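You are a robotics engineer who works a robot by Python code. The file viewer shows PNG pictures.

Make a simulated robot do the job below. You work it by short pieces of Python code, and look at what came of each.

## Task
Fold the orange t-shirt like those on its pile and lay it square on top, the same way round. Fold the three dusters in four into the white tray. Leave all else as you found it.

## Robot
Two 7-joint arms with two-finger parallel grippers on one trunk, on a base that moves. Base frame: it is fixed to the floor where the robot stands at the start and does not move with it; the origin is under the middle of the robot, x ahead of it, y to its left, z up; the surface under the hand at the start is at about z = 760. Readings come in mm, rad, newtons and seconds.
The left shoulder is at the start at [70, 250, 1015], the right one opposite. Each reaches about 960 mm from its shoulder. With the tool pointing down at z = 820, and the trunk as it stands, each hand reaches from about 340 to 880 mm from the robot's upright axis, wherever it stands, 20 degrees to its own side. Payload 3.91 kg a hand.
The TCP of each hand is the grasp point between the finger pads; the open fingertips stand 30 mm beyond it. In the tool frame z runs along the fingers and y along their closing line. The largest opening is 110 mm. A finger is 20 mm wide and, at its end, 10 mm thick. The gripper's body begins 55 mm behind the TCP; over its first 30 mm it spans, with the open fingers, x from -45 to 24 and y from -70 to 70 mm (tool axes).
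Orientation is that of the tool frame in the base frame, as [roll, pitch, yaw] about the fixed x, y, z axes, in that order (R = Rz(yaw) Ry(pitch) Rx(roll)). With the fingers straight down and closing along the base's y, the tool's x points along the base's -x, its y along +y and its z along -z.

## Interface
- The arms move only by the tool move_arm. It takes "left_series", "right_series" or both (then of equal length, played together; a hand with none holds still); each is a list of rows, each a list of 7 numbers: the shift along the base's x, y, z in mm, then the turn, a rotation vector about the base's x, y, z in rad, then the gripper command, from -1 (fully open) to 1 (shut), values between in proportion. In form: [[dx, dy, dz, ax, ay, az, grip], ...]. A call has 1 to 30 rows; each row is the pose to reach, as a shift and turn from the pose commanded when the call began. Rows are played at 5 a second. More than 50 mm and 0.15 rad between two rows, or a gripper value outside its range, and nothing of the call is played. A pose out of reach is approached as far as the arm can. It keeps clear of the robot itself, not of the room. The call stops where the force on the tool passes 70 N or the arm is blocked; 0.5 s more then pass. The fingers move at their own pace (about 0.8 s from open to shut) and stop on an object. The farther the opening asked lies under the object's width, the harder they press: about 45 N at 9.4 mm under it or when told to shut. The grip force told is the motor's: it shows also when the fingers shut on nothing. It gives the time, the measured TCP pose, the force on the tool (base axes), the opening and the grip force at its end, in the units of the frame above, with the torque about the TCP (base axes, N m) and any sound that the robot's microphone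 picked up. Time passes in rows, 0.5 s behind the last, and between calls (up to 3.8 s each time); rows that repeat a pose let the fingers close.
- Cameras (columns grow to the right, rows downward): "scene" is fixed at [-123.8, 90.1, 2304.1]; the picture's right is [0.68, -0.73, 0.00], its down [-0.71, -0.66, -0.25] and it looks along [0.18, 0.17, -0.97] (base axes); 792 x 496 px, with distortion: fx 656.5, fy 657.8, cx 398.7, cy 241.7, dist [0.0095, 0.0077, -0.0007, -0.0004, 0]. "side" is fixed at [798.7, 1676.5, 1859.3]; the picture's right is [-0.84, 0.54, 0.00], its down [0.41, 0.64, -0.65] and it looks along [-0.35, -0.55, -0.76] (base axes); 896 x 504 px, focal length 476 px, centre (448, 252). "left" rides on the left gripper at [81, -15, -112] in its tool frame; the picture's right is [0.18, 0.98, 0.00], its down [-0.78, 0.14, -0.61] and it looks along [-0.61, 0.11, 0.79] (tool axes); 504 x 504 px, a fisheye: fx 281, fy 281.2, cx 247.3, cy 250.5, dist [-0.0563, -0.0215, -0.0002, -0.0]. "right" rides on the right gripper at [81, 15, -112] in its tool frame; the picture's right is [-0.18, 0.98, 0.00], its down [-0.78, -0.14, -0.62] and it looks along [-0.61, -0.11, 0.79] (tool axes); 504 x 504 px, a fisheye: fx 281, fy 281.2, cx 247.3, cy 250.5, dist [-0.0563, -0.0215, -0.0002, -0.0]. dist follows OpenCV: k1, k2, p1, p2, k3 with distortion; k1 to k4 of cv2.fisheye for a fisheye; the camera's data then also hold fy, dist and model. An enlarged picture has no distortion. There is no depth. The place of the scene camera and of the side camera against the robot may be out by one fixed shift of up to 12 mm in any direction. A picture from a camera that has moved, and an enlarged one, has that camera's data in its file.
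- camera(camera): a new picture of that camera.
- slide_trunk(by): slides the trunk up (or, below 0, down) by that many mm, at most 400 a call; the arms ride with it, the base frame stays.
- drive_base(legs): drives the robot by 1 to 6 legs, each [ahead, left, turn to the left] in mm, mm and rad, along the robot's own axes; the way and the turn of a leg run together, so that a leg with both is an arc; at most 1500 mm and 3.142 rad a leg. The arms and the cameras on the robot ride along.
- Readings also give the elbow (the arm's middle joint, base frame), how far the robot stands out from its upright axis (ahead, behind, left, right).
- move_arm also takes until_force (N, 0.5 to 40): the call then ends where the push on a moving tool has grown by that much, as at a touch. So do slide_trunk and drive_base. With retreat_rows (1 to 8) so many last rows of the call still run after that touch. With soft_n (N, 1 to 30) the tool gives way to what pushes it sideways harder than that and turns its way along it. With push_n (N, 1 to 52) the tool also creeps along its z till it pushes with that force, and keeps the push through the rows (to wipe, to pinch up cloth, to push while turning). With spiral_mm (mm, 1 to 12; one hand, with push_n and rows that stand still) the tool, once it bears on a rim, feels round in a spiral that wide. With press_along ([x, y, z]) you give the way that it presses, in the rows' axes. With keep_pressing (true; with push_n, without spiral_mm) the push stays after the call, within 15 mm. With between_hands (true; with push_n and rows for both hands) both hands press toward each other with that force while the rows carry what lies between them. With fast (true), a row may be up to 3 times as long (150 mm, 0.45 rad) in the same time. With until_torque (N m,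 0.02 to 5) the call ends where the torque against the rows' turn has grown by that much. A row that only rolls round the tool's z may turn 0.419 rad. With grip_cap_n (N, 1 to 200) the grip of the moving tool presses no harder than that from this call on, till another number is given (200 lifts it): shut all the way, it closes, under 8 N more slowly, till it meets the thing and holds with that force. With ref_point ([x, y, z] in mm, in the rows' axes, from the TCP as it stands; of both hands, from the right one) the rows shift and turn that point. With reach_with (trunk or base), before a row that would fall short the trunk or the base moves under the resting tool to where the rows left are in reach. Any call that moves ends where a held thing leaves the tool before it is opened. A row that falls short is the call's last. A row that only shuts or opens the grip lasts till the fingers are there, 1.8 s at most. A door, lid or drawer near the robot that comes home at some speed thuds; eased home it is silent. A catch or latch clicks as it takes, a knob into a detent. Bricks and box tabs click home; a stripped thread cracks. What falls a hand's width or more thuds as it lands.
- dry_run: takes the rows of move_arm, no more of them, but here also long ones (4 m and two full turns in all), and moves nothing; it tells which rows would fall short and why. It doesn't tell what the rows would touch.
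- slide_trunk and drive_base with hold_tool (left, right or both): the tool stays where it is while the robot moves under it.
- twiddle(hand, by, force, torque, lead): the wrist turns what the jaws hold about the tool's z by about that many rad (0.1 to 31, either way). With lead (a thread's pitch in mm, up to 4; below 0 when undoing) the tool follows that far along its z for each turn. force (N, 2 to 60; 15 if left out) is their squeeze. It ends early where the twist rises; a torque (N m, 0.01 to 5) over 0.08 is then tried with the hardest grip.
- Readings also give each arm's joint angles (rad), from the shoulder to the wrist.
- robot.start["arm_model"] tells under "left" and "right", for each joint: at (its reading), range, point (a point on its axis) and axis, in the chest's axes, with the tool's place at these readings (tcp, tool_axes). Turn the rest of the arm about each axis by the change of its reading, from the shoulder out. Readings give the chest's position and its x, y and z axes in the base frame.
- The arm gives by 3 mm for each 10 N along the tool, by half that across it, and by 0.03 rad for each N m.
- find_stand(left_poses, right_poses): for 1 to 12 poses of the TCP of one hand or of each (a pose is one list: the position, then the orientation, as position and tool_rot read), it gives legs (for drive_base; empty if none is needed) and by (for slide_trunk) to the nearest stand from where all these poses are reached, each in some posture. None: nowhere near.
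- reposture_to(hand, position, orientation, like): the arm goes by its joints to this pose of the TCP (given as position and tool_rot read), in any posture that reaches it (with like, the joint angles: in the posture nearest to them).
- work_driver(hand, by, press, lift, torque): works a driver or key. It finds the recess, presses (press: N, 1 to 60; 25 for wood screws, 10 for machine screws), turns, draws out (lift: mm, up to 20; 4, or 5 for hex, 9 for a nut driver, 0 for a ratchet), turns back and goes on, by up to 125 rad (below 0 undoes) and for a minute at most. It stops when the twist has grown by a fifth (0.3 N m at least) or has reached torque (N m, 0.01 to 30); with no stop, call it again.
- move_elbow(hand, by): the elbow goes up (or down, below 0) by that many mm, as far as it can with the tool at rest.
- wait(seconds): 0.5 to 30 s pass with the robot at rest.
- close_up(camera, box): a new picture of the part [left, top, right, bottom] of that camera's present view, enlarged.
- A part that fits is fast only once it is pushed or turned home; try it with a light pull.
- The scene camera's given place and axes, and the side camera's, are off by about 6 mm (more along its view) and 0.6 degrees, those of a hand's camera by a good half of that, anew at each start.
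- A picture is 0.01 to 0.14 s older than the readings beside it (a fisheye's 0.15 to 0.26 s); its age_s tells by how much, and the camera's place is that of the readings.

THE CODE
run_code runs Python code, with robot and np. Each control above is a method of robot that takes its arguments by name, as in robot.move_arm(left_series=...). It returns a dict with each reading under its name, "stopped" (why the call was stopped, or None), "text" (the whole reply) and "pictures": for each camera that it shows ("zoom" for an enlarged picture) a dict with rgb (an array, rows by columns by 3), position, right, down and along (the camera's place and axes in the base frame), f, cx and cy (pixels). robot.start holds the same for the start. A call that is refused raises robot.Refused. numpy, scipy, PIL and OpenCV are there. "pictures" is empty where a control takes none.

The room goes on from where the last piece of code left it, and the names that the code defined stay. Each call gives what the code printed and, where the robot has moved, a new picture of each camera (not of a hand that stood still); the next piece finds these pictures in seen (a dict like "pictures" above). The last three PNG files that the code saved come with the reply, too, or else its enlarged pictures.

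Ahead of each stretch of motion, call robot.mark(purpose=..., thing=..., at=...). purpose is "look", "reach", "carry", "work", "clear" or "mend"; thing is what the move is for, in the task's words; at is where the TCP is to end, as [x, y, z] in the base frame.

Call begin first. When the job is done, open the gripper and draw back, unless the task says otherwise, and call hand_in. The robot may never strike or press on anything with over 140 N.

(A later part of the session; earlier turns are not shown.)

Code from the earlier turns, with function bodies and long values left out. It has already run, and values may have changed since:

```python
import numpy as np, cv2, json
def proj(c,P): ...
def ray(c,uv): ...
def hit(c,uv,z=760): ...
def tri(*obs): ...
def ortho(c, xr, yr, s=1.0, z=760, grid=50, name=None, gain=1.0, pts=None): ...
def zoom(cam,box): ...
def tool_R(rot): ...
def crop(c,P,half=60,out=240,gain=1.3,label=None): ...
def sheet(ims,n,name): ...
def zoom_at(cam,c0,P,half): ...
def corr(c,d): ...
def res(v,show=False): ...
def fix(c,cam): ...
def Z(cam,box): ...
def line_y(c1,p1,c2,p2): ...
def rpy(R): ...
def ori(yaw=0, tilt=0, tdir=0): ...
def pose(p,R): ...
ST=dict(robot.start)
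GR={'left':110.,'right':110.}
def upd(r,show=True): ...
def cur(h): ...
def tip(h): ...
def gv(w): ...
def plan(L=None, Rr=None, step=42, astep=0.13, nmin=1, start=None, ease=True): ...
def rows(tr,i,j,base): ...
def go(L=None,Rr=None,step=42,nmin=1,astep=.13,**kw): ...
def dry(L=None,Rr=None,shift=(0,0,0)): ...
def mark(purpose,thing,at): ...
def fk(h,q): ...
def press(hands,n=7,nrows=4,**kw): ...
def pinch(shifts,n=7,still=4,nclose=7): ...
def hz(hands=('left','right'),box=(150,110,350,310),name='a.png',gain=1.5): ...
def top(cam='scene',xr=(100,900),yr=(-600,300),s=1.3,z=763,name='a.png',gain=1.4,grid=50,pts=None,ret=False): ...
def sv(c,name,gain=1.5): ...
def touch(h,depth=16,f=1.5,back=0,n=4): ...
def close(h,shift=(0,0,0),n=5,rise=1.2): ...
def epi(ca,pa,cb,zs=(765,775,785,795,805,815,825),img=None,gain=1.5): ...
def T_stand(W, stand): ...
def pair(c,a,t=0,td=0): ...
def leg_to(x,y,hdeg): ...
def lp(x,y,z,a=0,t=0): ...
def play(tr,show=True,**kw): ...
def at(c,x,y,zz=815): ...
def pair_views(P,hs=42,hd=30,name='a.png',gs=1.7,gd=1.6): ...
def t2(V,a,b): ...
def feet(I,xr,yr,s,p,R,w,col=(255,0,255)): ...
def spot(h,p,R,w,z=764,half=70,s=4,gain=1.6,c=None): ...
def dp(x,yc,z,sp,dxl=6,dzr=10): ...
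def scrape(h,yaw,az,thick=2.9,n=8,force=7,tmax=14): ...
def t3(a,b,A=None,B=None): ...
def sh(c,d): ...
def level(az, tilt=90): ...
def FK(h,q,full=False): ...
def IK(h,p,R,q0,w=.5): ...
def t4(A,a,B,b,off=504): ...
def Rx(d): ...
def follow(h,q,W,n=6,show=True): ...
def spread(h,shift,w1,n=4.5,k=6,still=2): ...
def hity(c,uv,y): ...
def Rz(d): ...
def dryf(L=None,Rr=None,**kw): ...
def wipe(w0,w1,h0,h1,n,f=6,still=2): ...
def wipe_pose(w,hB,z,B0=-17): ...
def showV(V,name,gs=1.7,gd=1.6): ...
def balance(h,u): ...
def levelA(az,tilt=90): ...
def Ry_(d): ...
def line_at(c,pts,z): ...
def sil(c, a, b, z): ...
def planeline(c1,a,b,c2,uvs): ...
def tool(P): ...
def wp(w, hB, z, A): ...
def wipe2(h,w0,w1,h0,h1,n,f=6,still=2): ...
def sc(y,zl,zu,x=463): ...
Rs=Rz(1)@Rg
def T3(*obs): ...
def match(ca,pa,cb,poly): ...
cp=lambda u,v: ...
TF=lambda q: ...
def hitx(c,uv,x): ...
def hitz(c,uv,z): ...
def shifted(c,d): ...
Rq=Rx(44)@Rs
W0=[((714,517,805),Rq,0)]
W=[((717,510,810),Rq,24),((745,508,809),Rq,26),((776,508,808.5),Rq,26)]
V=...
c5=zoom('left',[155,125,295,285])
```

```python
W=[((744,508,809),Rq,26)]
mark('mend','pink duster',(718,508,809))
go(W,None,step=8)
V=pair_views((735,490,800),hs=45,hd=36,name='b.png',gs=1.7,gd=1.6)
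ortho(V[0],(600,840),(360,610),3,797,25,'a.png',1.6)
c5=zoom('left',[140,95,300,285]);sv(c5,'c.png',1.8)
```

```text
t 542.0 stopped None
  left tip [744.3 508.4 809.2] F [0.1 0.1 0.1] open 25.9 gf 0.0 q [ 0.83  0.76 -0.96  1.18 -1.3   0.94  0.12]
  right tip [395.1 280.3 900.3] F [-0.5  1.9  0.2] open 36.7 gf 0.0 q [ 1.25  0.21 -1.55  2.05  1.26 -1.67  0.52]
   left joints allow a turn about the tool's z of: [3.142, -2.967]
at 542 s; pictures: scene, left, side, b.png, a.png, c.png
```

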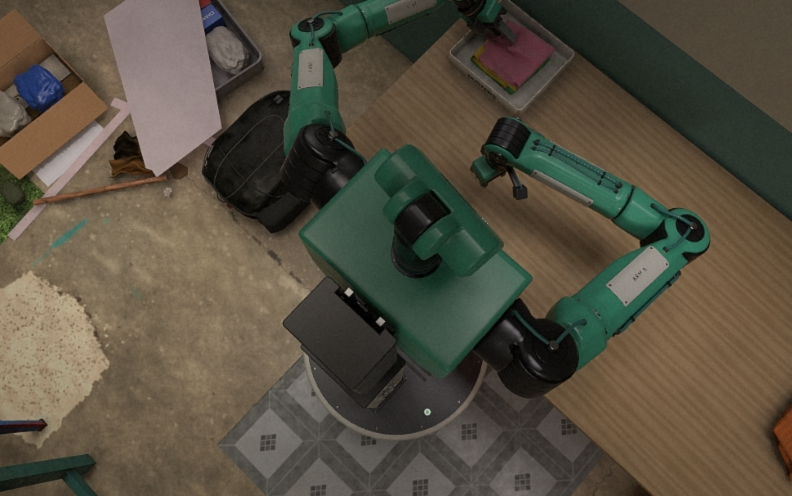

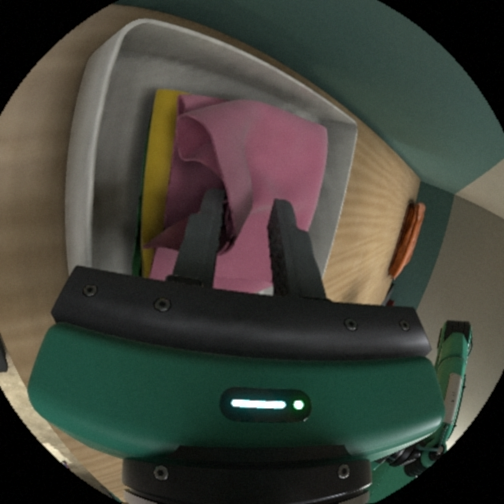

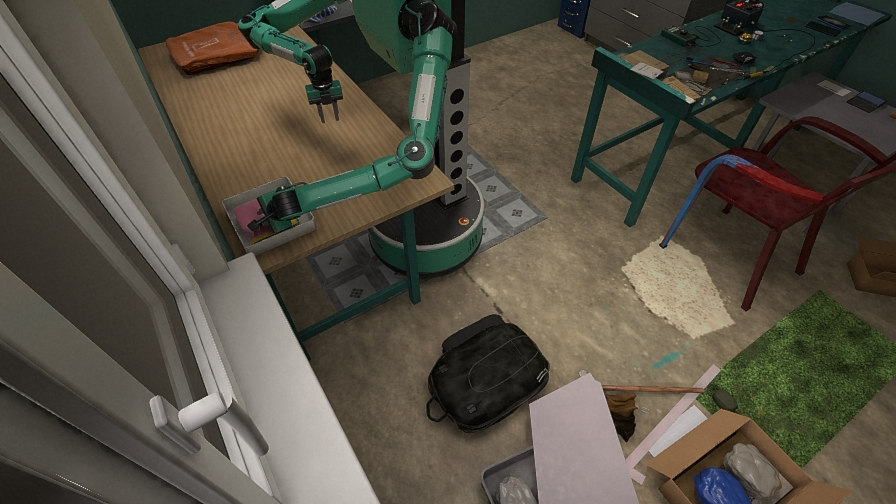

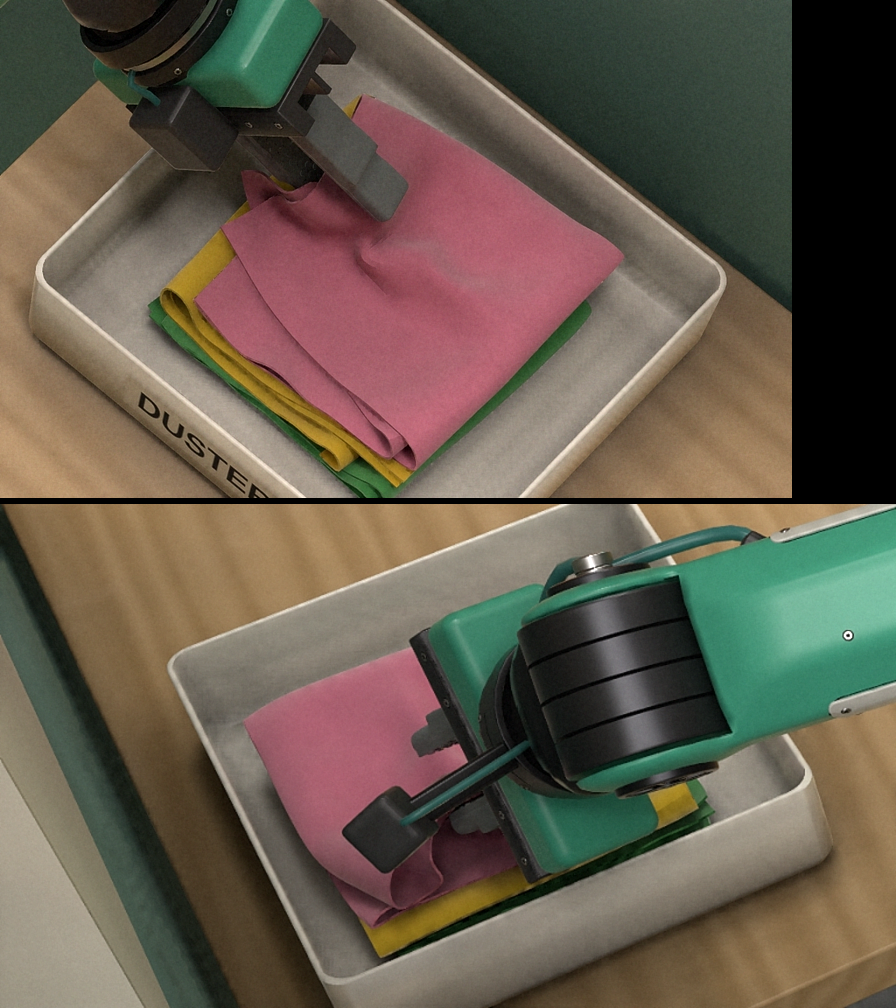

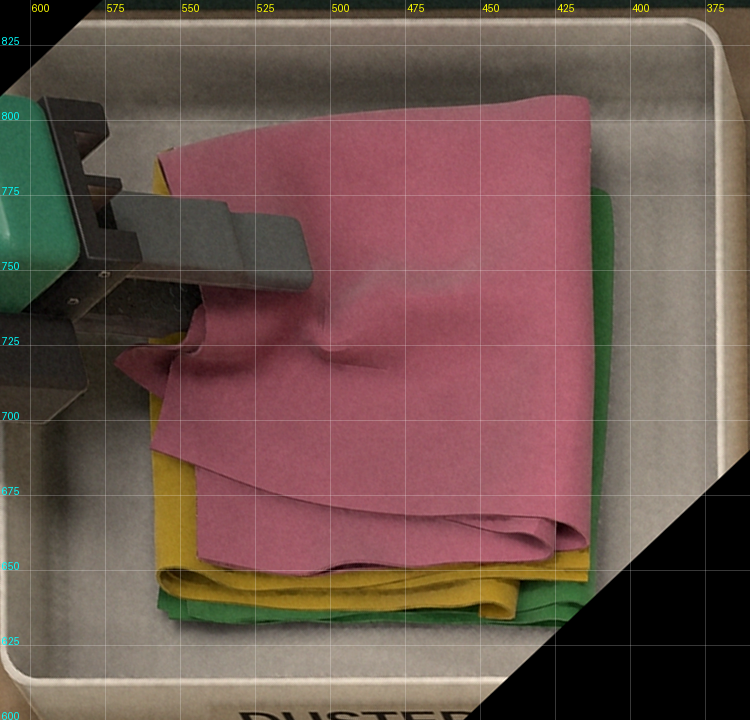

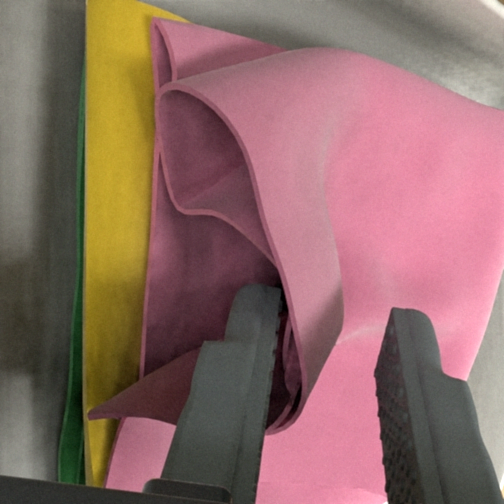

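```python
Rp=ori(66,36,66)
WR=[((590,370,892),ori(70,20,66),10),((750,455,852),Rp,0),((774,480,820),Rp,0)]
follow('right',np.array(ST['right_joint angles']),WR+[((774,480,790),Rp,0)])
dryf(None,WR+[((774,480,790),Rp,0)],step=30)
def body(tp,R,n=9):
    g=np.stack(np.meshgrid(np.linspace(-45,24,n),np.linspace(-70,70,2*n),np.linspace(-115,-85,4)),-1).reshape(-1,3)
    cam=np.stack(np.meshgrid([63,81,99],[-33,0,33],[-160,-142,-124]),-1).reshape(-1,3)
    return np.r_[g,cam]@R.T+tp
from scipy.spatial.distance import cdist
print('hands',cdist(body(np.array([774,480,797.]),Rp),body(tip('left'),Rq)).min().round(1))
rim=np.array([np.array(a)+(np.array(b)-a)*t for a,b in [((617,364,809),(828,363,809)),((828,363,809),(826,598,809)),((826,598,809),(614,596,809)),((614,596,809),(617,364,809))] for t in np.linspace(0,1,60)])
for x in (744,700,660,640):print(x,cdist(body(np.array([x,508,809.]),Rq,20),rim).min().round(1))
print(cdist(body(np.array([774,480,797.]),Rp),rim).min().round(1))
```

```text
[590. 370. 892.] [ 1.22  0.14 -1.45  1.55  1.15 -1.29  0.16] 0.0 [ 469.  -58. 1083.]
    [750. 455. 852.] [ 1.16 -0.15 -1.31  0.78  1.25 -0.89 -0.32] 0.0 [ 455.   59. 1066.]
    [774. 480. 820.] [ 1.19 -0.39 -1.27  0.28  1.43 -0.81 -0.66] 0.0 [ 431.  150. 1088.]
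    [774. 480. 790.] [ 1.19 -0.39 -1.57  0.25  1.74 -0.72 -0.7 ] 6.6 [ 428.  151. 1082.]
19 right hand would fall short: row 18, 19 (row 18: the arm would meet the robot's body; short by 12.0 mm and 0.0 rad; the last pose is in reach with the trunk moved by -50.0 mm; with reach_with the robot looks for a place from which the rows are in reach)
hands 25.4
744 3.5
700 4.0
660 10.8
640 16.8
31.8
at 542 s; pictures: scene, side
```

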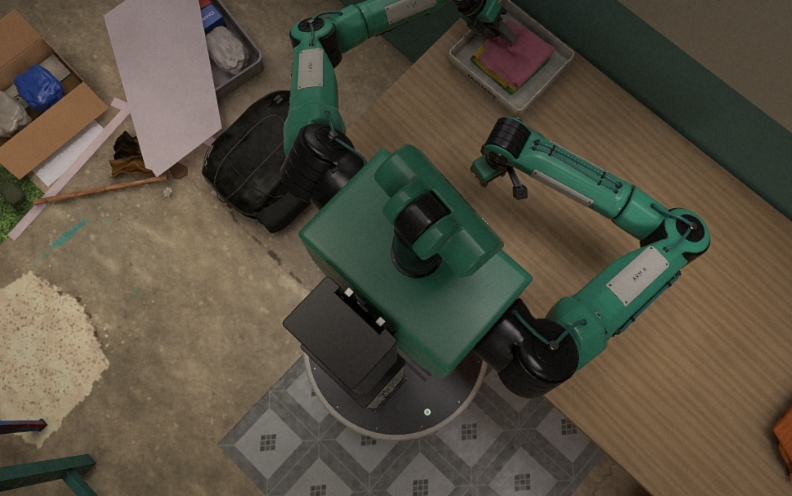

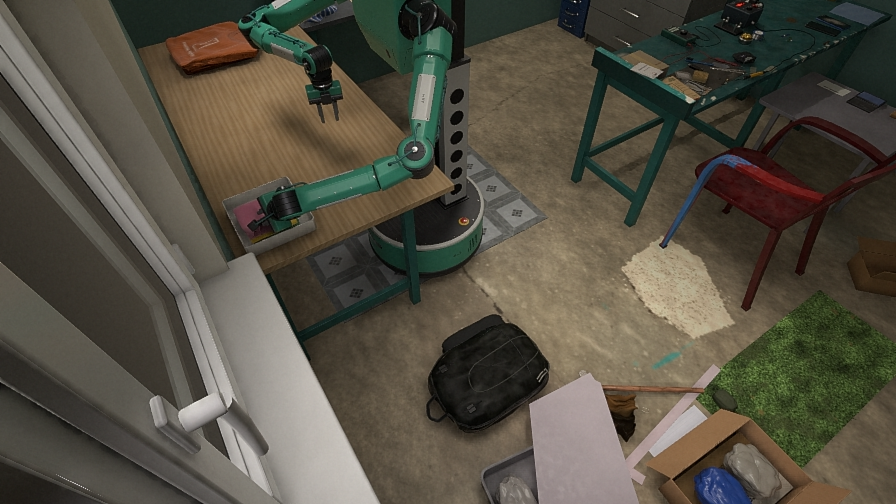

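```python
for yaw,tl,td in [(66,40,50),(75,42,45),(90,42,45),(50,40,40),(100,44,50)]:
    Rp=ori(yaw,tl,td);q=np.array([773,478,797.])
    WR=[((590,370,892),ori((75+yaw)/2,20,td),10),((745,455,855),Rp,0),((773,478,820),Rp,0),((773,478,786),Rp,0)]
    print(yaw,tl,td,'hands',cdist(body(q,Rp),body(tip('left'),Rq)).min().round(1),'rim',cdist(body(q,Rp),rim).min().round(1),'low',body(q,Rp)[:,2].min().round())
    dryf(None,WR,step=30)
```

```text
66 40 50 hands 21.6 rim 16.8 low 825.0
18 every row is in reach
75 42 45 hands 32.6 rim 17.5 low 821.0
18 every row is in reach
90 42 45 hands 45.3 rim 28.3 low 816.0
18 every row is in reach
50 40 40 hands 5.8 rim 20.4 low 826.0
18 every row is in reach
100 44 50 hands 57.5 rim 31.1 low 810.0
18 every row is in reach
at 542 s; pictures: scene, side
```

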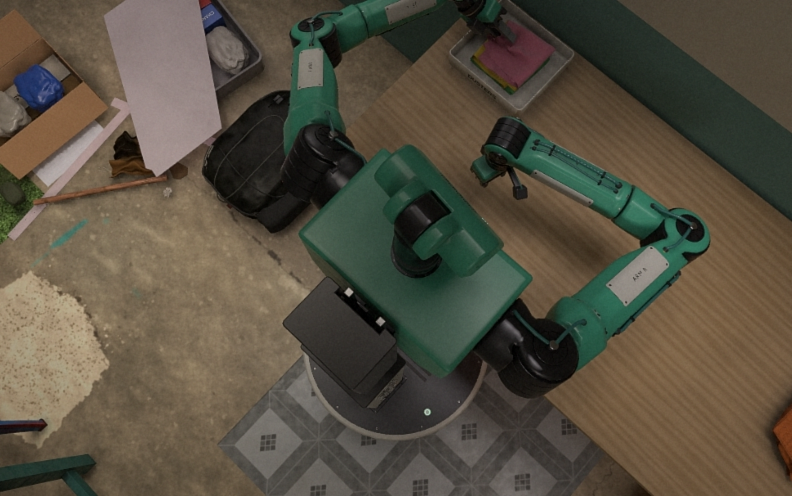

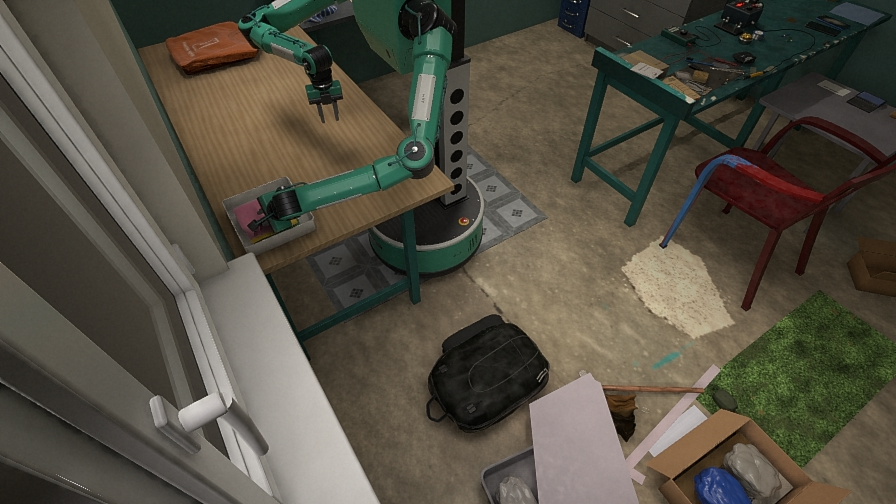

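```python
def fingers(tp,R,w):
    g=np.stack(np.meshgrid([-10,0,10],[-w/2-13,-w/2,w/2,w/2+13],np.linspace(-85,0,12)),-1).reshape(-1,3);return g@R.T+tp
def hand(tp,R,w):return np.r_[body(np.array(tp,float),R),fingers(np.array(tp,float),R,w)]
Rq2=Rx(47)@Rs
for yaw,tl,td in [(90,42,45),(100,42,50),(110,42,52)]:
    Rp=ori(yaw,tl,td);A=hand((773,478,797),Rp,0)
    print(yaw,[cdist(A,hand((x,509,809),Rq2,26)).min().round() for x in (744,720,700,680,660,640)],cdist(A,rim).min().round(),A[:len(A)-144,2].min().round())
print([cdist(hand((x,509,809),Rq2,26),rim).min().round() for x in (744,720,700,680,660,640,630)])
```

```text
90 [np.float64(18.0), np.float64(26.0), np.float64(24.0), np.float64(18.0), np.float64(18.0), np.float64(26.0)] 28.0 816.0
100 [np.float64(21.0), np.float64(29.0), np.float64(32.0), np.float64(26.0), np.float64(25.0), np.float64(29.0)] 34.0 814.0
110 [np.float64(22.0), np.float64(32.0), np.float64(37.0), np.float64(32.0), np.float64(33.0), np.float64(37.0)] 32.0 812.0
[np.float64(8.0), np.float64(8.0), np.float64(8.0), np.float64(8.0), np.float64(15.0), np.float64(7.0), np.float64(1.0)]
at 542 s; pictures: none, as the robot has not moved
```

```python
Rp=ori(108,42,52)
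WR=[((585,365,895),ori(90,22,52),10),((745,452,852),Rp,0),((774,477,820),Rp,0)]
if dryf(None,WR+[((774,477,786),Rp,0)],step=34):
    mark('mend','pink duster',(774,477,795))
    go(None,WR,step=34)
    touch('right',depth=33,f=2.0,n=7)
    V=pair_views((735,490,800),hs=45,hd=36,name='b.png',gs=1.7,gd=1.6)
    c5=zoom('left',[140,95,360,315]);sv(c5,'c.png',1.8)
```

```text
16 every row is in reach
t 546.0 stopped None
  left tip [744.2 508.6 808.6] F [0.1 0.3 0.3] open 25.9 gf 0.2 q [ 0.83  0.76 -0.96  1.18 -1.3   0.94  0.12]
  right tip [774.5 477.4 819. ] F [1.  0.5 1. ] open 0.0 gf 35.4 q [ 1.17 -0.21 -1.48  0.69  1.18 -0.64 -0.96]
   right joints allow a turn about the tool's z of: [4.189, -2.094]
t 548.2 stopped None
  left tip [744.2 508.6 808.6] F [0.1 0.3 0.2] open 25.9 gf 0.0 q [ 0.83  0.76 -0.96  1.18 -1.3   0.94  0.12]
  right tip [774.4 477.1 786. ] F [ 0.  -0.1  0.2] open 0.0 gf 35.1 q [ 1.12 -0.25 -1.47  0.58  1.2  -0.59 -1.06]
   right joints allow a turn about the tool's z of: [4.189, -1.92]
at 548 s; pictures: scene, right, side, b.png, c.png
```

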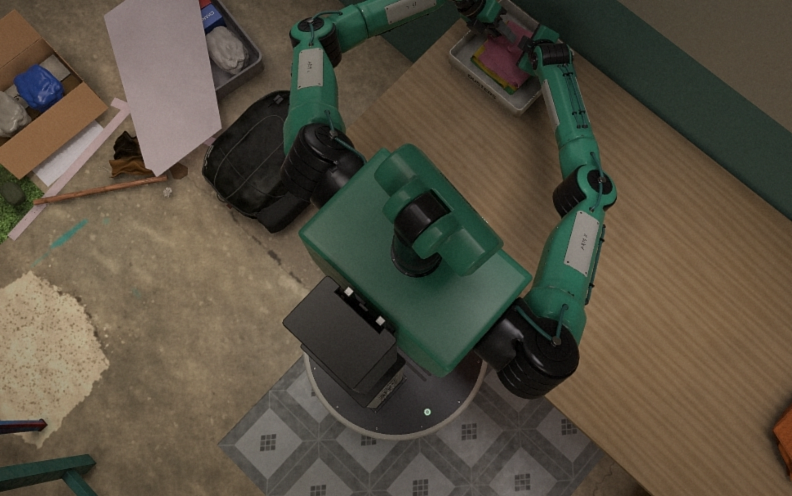

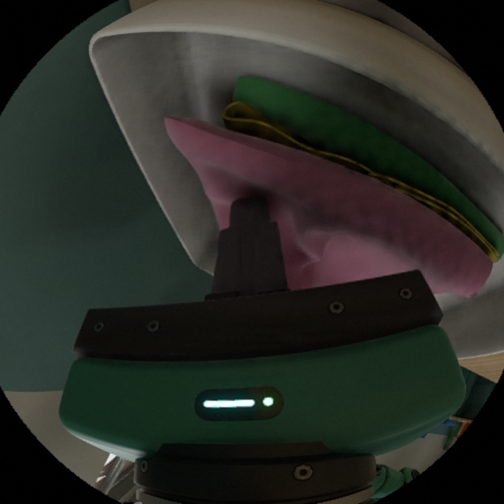

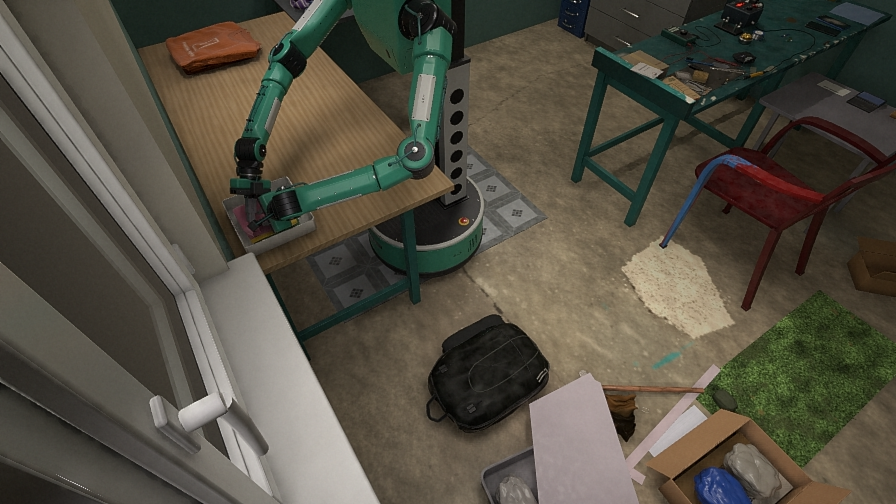

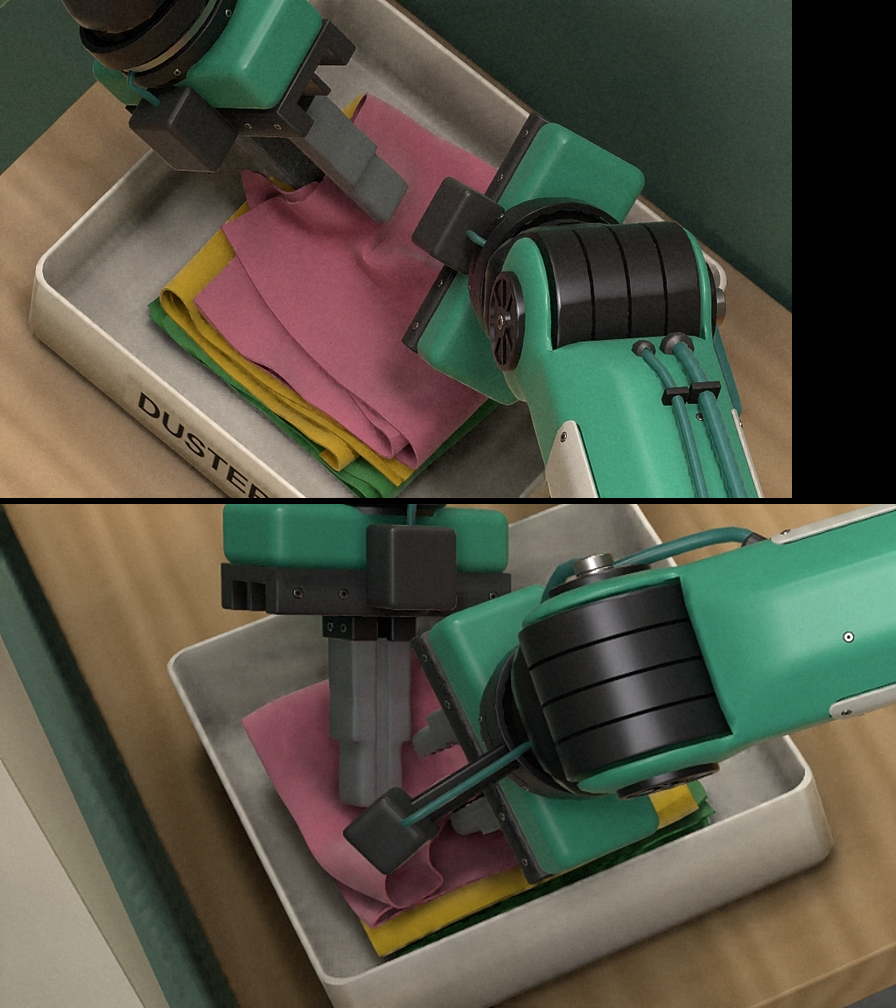

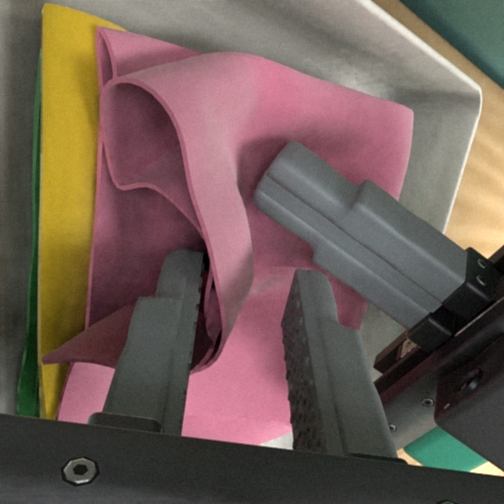

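```python
B=body(tip('right'),cur('right')[1]);print(B[B[:,2].argmin()].round(),cdist(B,rim).min().round(1))
touch('right',depth=7,f=1.5,n=4)
W=[((722,509,810),Rq2,26),((686,510,810),Rq2,26)]
if dryf(W,None,step=8):
    mark('mend','pink duster',(650,510,810))
    go(W,None,step=8)
    V=pair_views((715,490,800),hs=45,hd=36,name='b.png',gs=1.7,gd=1.6)
    ortho(V[0],(600,840),(360,610),3,795,25,'a.png',1.6)
    c5=zoom('left',[130,60,360,290]);sv(c5,'c.png',1.8)
```

```text
[692. 402. 802.] 27.1
t 549.3 stopped stopped in row 3 (right hand): the force on the tool changed by as much as was asked; the commanded pose now lies on the row's line, as far along as the tool got
  left tip [744.2 508.4 808.6] F [0.  0.  0.4] open 25.9 gf 0.0 q [ 0.83  0.76 -0.96  1.18 -1.3   0.94  0.12]
  right tip [774.2 476.3 785. ] F [ 0.2 -0.1 -0.1] open 0.0 gf 35.1 q [ 1.12 -0.25 -1.47  0.58  1.2  -0.59 -1.05]
   right joints allow a turn about the tool's z of: [4.189, -1.92] | stopped in row 3 (right hand): the force on the tool changed by as much as was asked; the commanded pose now lies on the row's line, as far along as the tool got
8 every row is in reach
t 551.4 stopped None
  left tip [685.8 509.8 809.7] F [0.4 0.1 0.4] open 25.9 gf 0.0 q [ 0.76  0.9  -0.99  1.44 -1.37  0.86  0.24]
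  right tip [774.1 477.  785. ] F [0.1 0.1 0.1] open 0.0 gf 34.9 q [ 1.12 -0.25 -1.46  0.58  1.2  -0.59 -1.06]
   left joints allow a turn about the tool's z of: [3.142, -2.793]
at 551 s; pictures: scene, left, side, b.png, a.png, c.png
```

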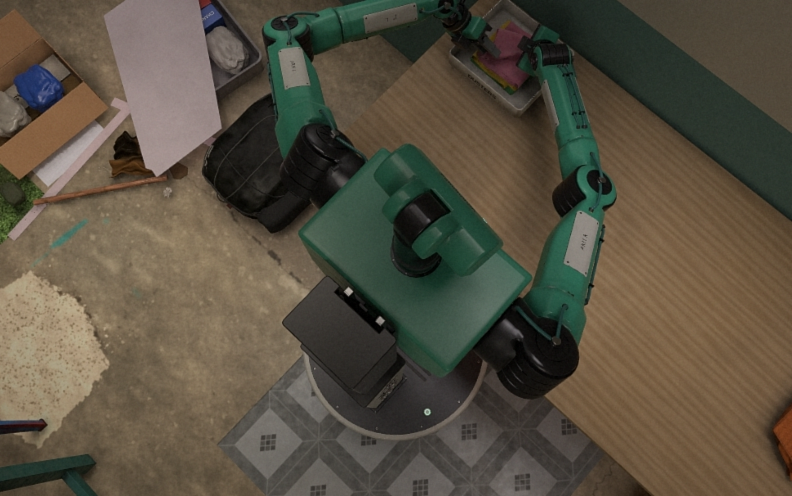

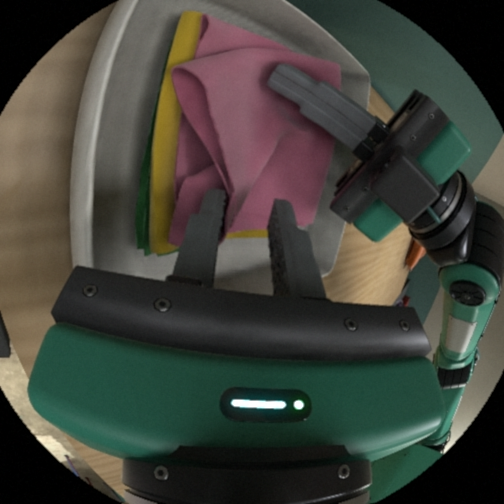

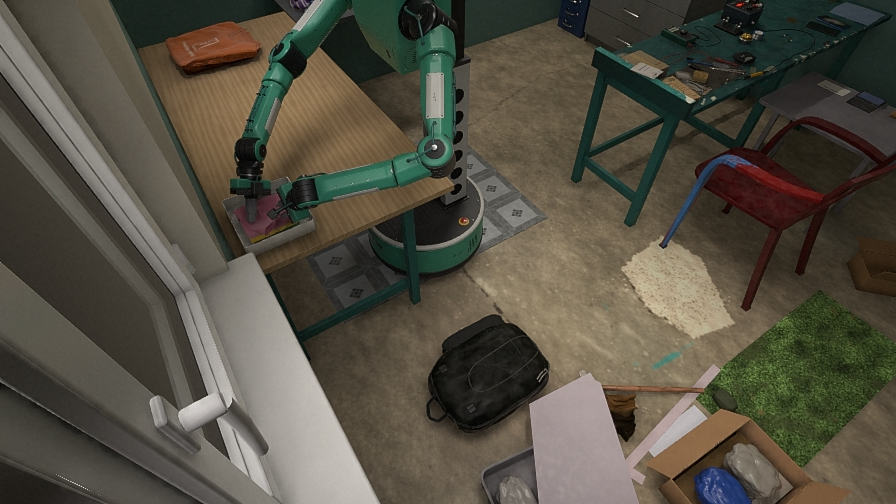

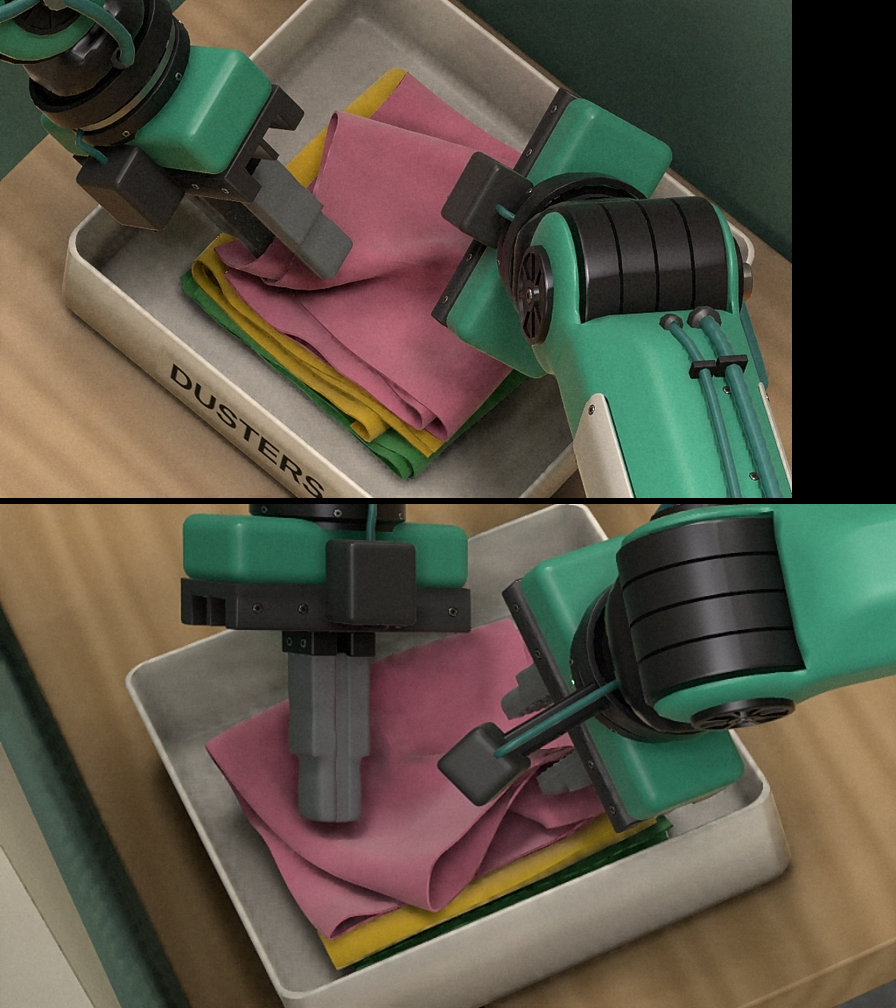

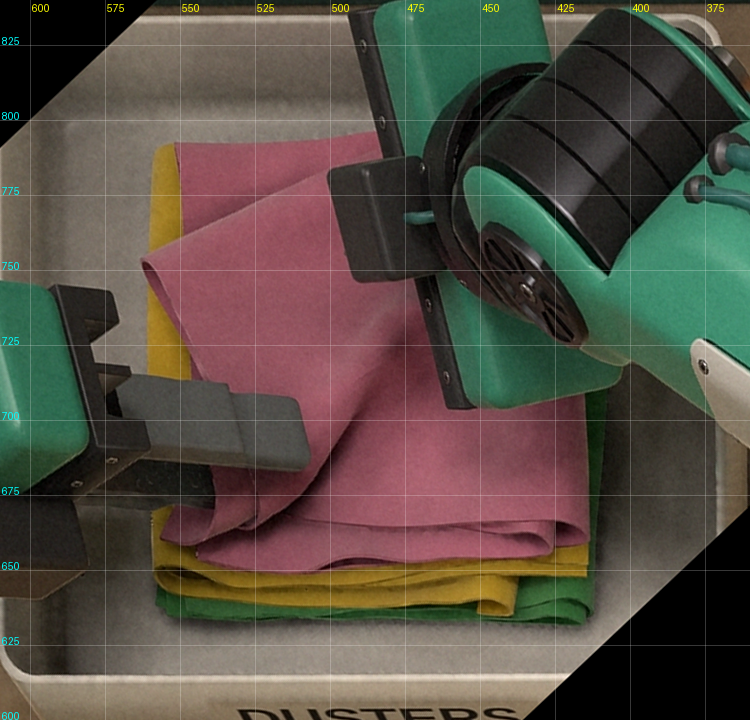

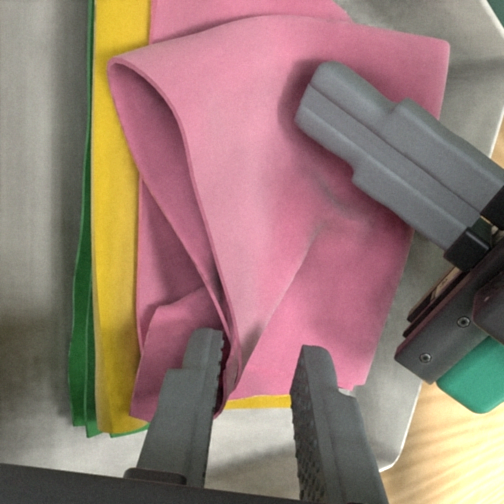

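```python
c5=zoom('left',[160,150,280,270]);sv(c5,'c.png',2.0)
Vz=pair_views((690,530,800),hs=22,hd=20,name='b.png',gs=1.9,gd=1.9)
cr=zoom('right',[180,120,460,320]);sv(cr,'a.png',2.2)
print(t2(V,(333,113),(438,910)),t2(V,(408,72),(331,937)))
```

```text
(array([752.2, 564.2, 791.5]), 1.6) (array([795.1, 553.1, 789.7]), 0.6)
at 551 s; pictures: c.png, b.png, a.png
```

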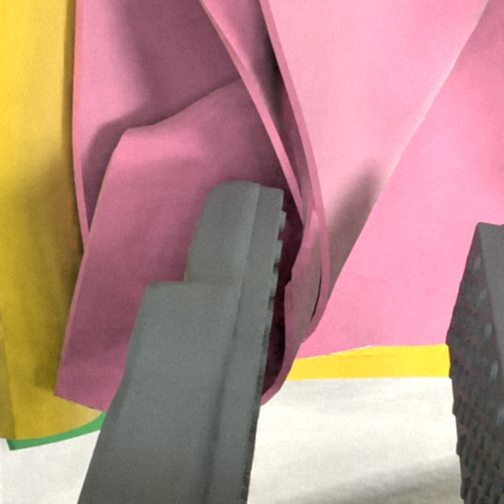

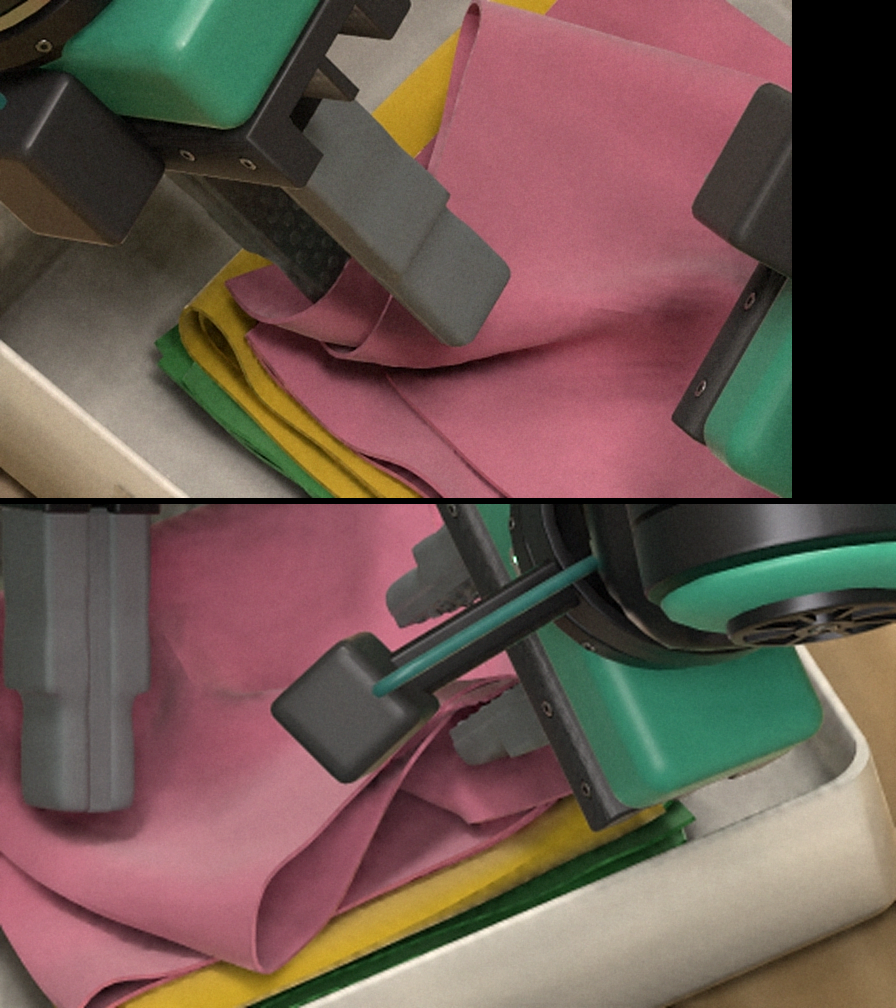

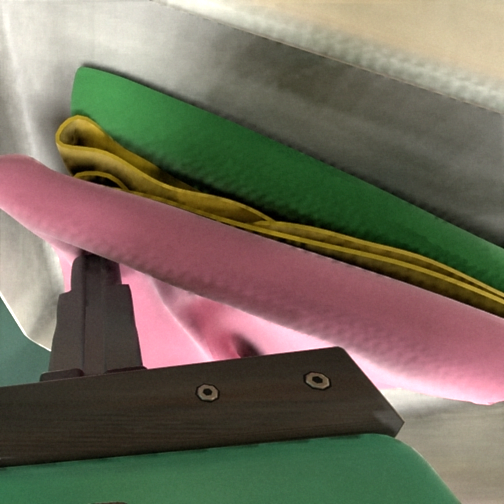

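```python
n_=Rq2[:,1]*np.sign(Rq2[2,1]);print(n_.round(2))
mark('mend','pink duster',(690,487,868))
close('left',shift=-n_*10,n=3,rise=0)
WR=[((762,464,825),Rp,0),((700,405,880),ori(105,36,58),0),((660,385,900),ori(100,30,65),0)]
WL=[((686,516,804),Rq2,0),((687,505,835),Rq2,0),((690,487,868),Rq2,0)]
if ST['left_opening']>1.5 and dryf(WL,WR,step=20):
    go(WL,WR,step=20)
    V=pair_views((715,490,820),hs=45,hd=36,name='b.png',gs=1.7,gd=1.6)
    c5=zoom('left',[110,90,340,320]);sv(c5,'c.png',1.8)
```

```text
[ 0.   -0.73  0.68]
t 552.2 stopped None
  left tip [686.2 517.8 803.1] F [-0.1 -0.2  0.2] open 2.9 gf 32.8 q [ 0.74  0.9  -0.98  1.41 -1.35  0.87  0.21]
  right tip [774.  477.1 785.1] F [0.4 0.1 0.1] open 0.0 gf 34.6 q [ 1.12 -0.25 -1.46  0.58  1.2  -0.59 -1.06]
   left joints allow a turn about the tool's z of: [3.142, -2.793]
12 every row is in reach
t 555.6 stopped None
  left tip [689.2 487.  867.8] F [ 0.  -0.1  0. ] open 2.9 gf 32.6 q [ 0.83  0.92 -0.99  1.53 -1.42  0.9   0.39]
  right tip [659.5 385.  899.7] F [ 0.2 -0.1 -0.6] open 0.0 gf 35.0 q [ 1.25  0.15 -1.45  1.41  1.18 -1.07 -0.49]
   left joints allow a turn about the tool's z of: [3.316, -2.618] | right joints allow a turn about the tool's z of: [4.014, -2.443]
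at 556 s; pictures: scene, right, left, side, b.png, c.png
```

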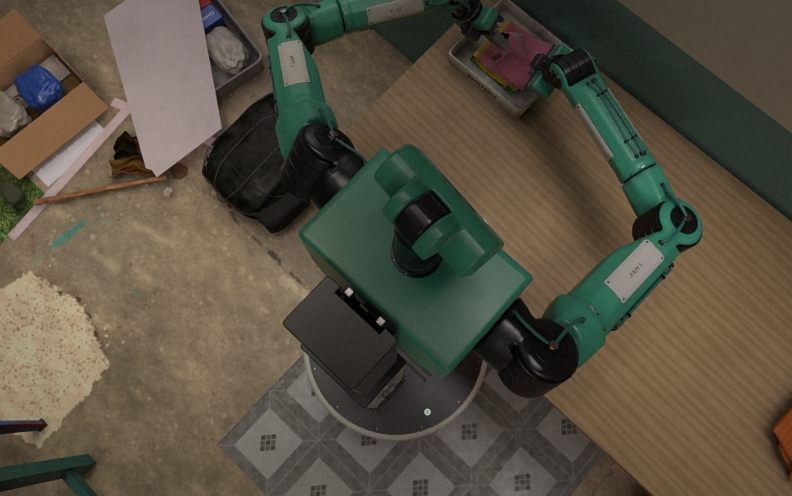

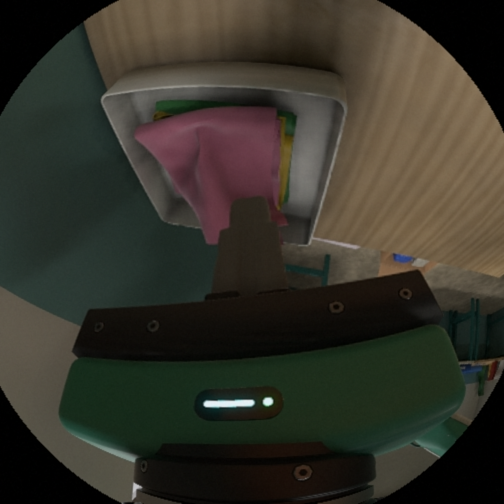

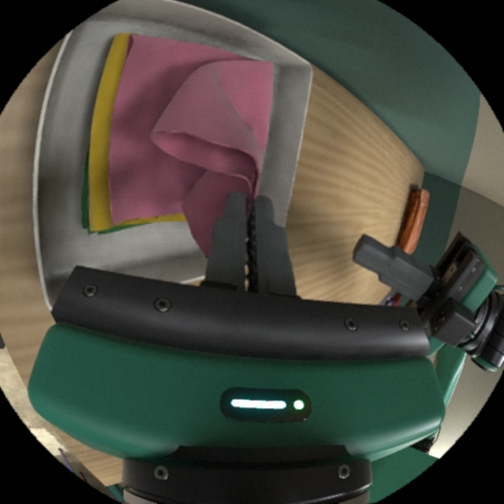

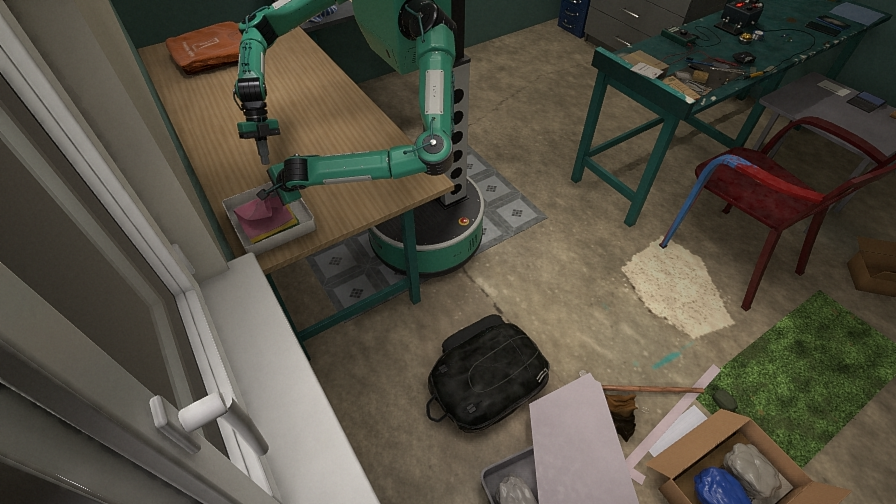

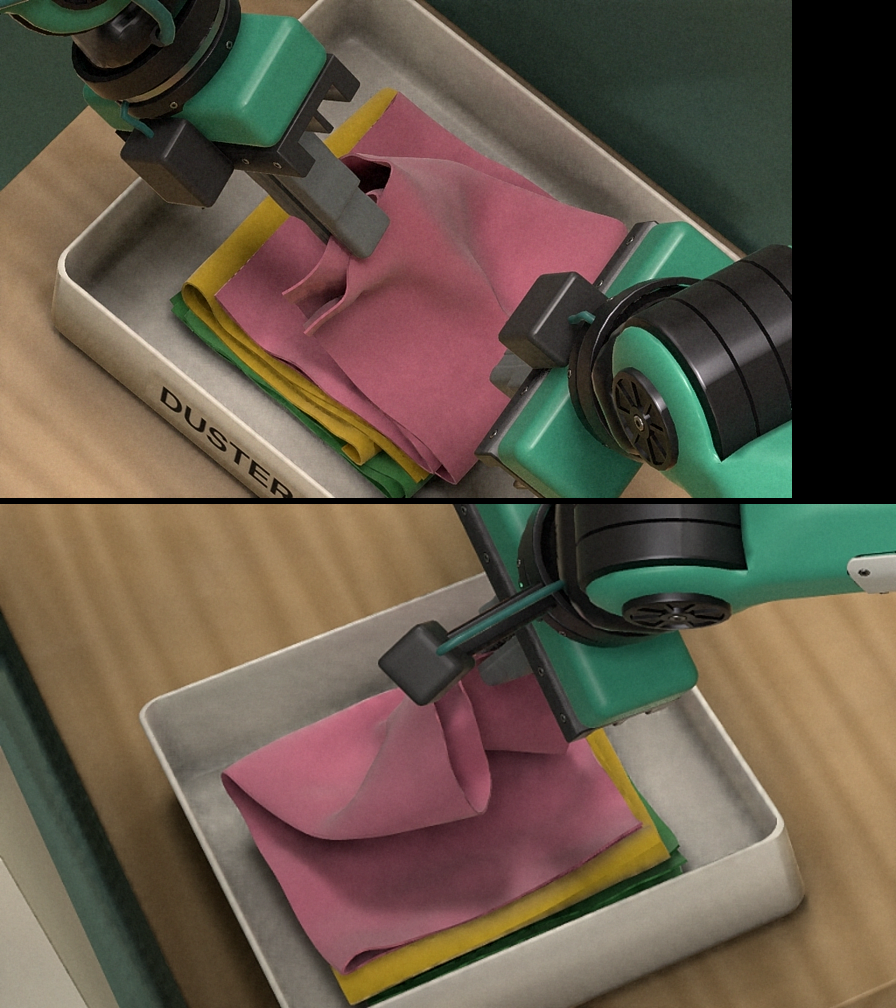

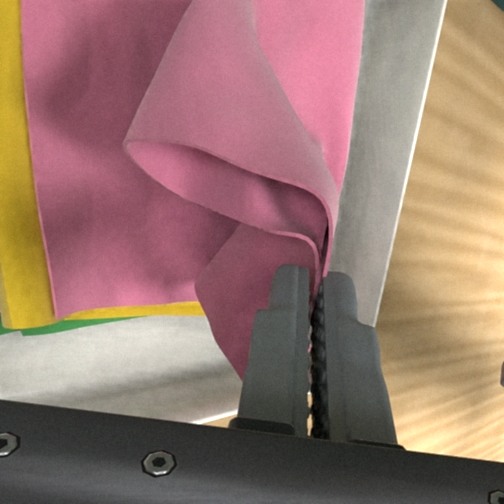

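```python
cr=zoom('right',[215,150,325,260]);sv(cr,'a.png',2.6)
Vz=pair_views((665,505,845),hs=20,hd=20,name='b.png',gs=1.9,gd=1.9)
print('inner',t2(V,(282,293),(567,753)),'nose',t4(c5,(125,147),V[1],(483,812)))
for z in (830,845,860):print(z,hit(V[0],(282,293),z).round(),hit(V[0],(303,333),z).round())
```

```text
inner (array([667.8, 514.1, 819.4]), 4.1) nose (array([722. , 539.7, 833.6]), 6.2)
830 [658. 512. 830.] [649. 492. 830.]
845 [650. 508. 845.] [642. 488. 845.]
860 [642. 504. 860.] [634. 484. 860.]
at 556 s; pictures: a.png, b.png
```

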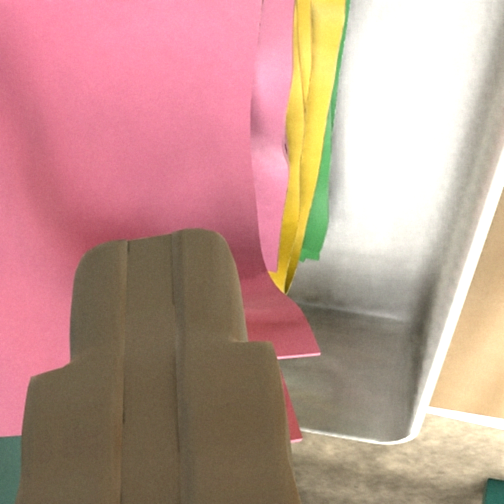

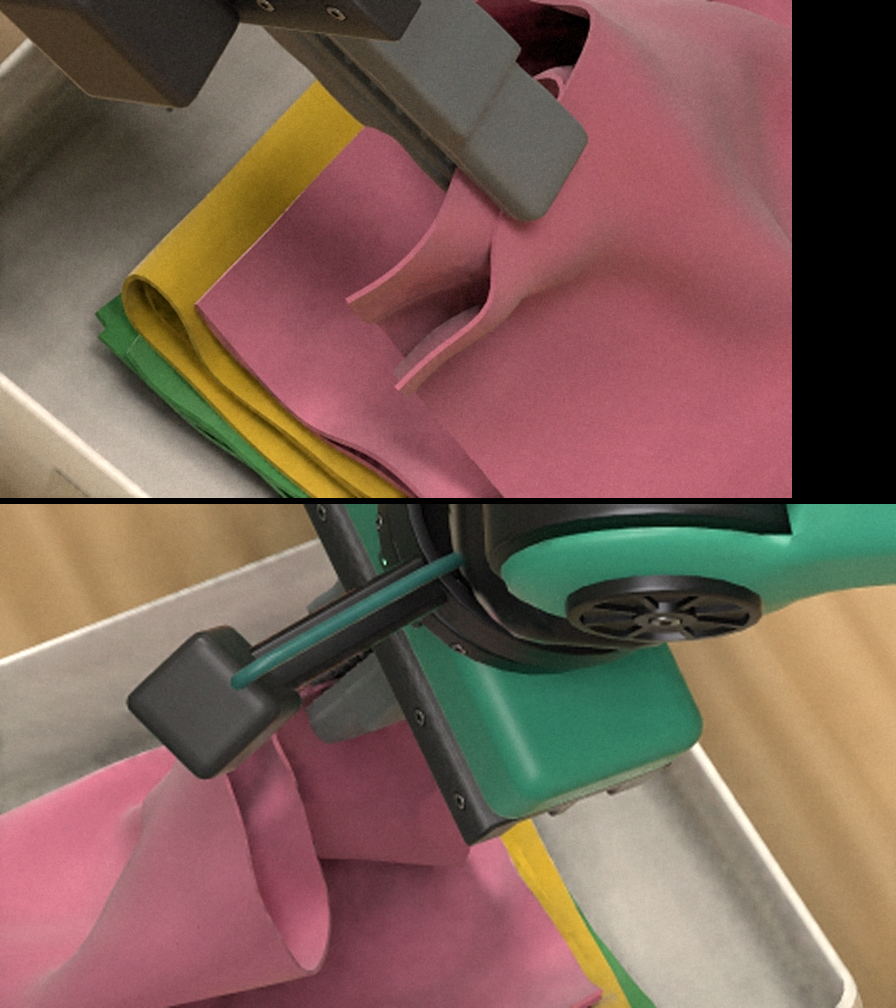

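```python
cc=shifted(cr,(3,8,0))
print('outer',T3((cc,(319,353)),(Vz[0],(396,389))),'inner',T3((cc,(302,438)),(Vz[0],(347,300))))
print('alt',T3((cc,(319,353)),(Vz[0],(347,300))),T3((cc,(302,438)),(Vz[0],(396,389))))
print('tail free',T3((cc,(278,271)),(Vz[0],(196,302))),'finger tip',hit(Vz[0],(528,220),878).round(1))
print('grip edge',hit(Vz[0],(458,168),880).round(1),hit(Vz[0],(497,215),876).round(1))
ortho(V[0],(600,840),(360,610),3,792,25,'a.png',1.6)
```

```text
outer (array([639.7, 486.7, 847.3]), array([0.9, 0.9])) inner (array([640.4, 502.9, 860.9]), array([1.1, 1.1]))
alt (array([644.9, 506.1, 839.9]), array([7.1, 7.1])) (array([635.4, 483.4, 867.1]), array([4.7, 4.7]))
tail free (array([656.8, 546.1, 787. ]), array([1.7, 1.7])) finger tip [669.9 484.1 878. ]
grip edge [668. 501. 880.] [667.7 489.8 876. ]
at 556 s; pictures: a.png
```

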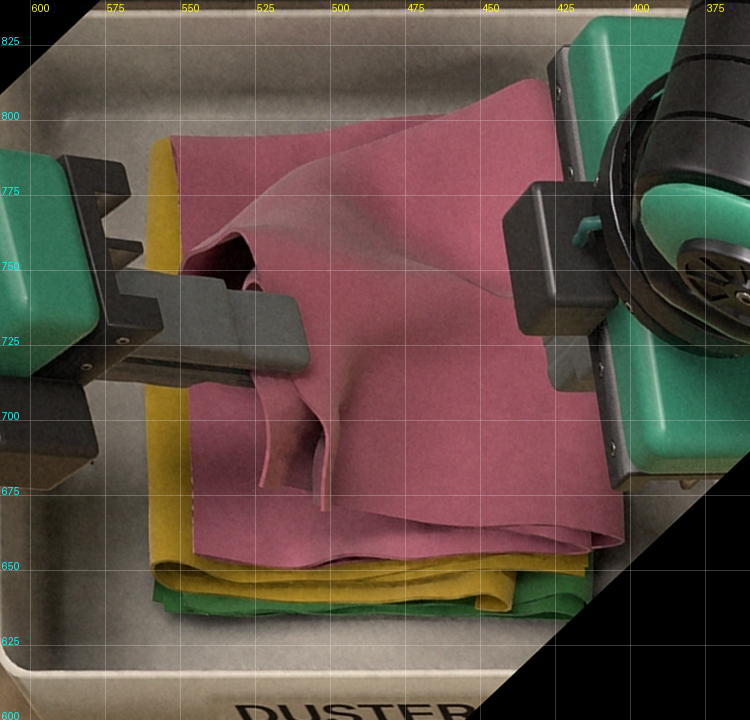

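```python
P=[(735,494,862),(778,501,849),(773,509,827),(746,519,814),(702,529,810)]
W=[(p,Rq2,0) for p in P]
print([cdist(hand(p,Rq2,3),rim).min().round() for p in P])
if dryf(W,None,step=14):
    mark('mend','pink duster',W[-1][0])
    go(W,None,step=14)
    V=pair_views((720,490,800),hs=45,hd=36,name='b.png',gs=1.7,gd=1.6)
    ortho(V[0],(600,840),(360,610),3,795,25,'a.png',1.6)
    c5=zoom('left',[120,40,360,280]);sv(c5,'c.png',1.7)
```

```text
[np.float64(55.0), np.float64(41.0), np.float64(21.0), np.float64(18.0), np.float64(22.0)]
18 every row is in reach
t 559.6 stopped None
  left tip [702.5 528.3 810.2] F [ 0.1 -0.2  0.3] open 2.9 gf 32.8 q [ 0.77  0.88 -0.96  1.36 -1.35  0.9   0.19]
  right tip [659.5 385.  899.9] F [ 0.2  0.1 -0.4] open 0.0 gf 34.9 q [ 1.25  0.15 -1.45  1.41  1.18 -1.07 -0.49]
   left joints allow a turn about the tool's z of: [3.142, -3.665]
at 560 s; pictures: scene, left, side, b.png, a.png, c.png
```

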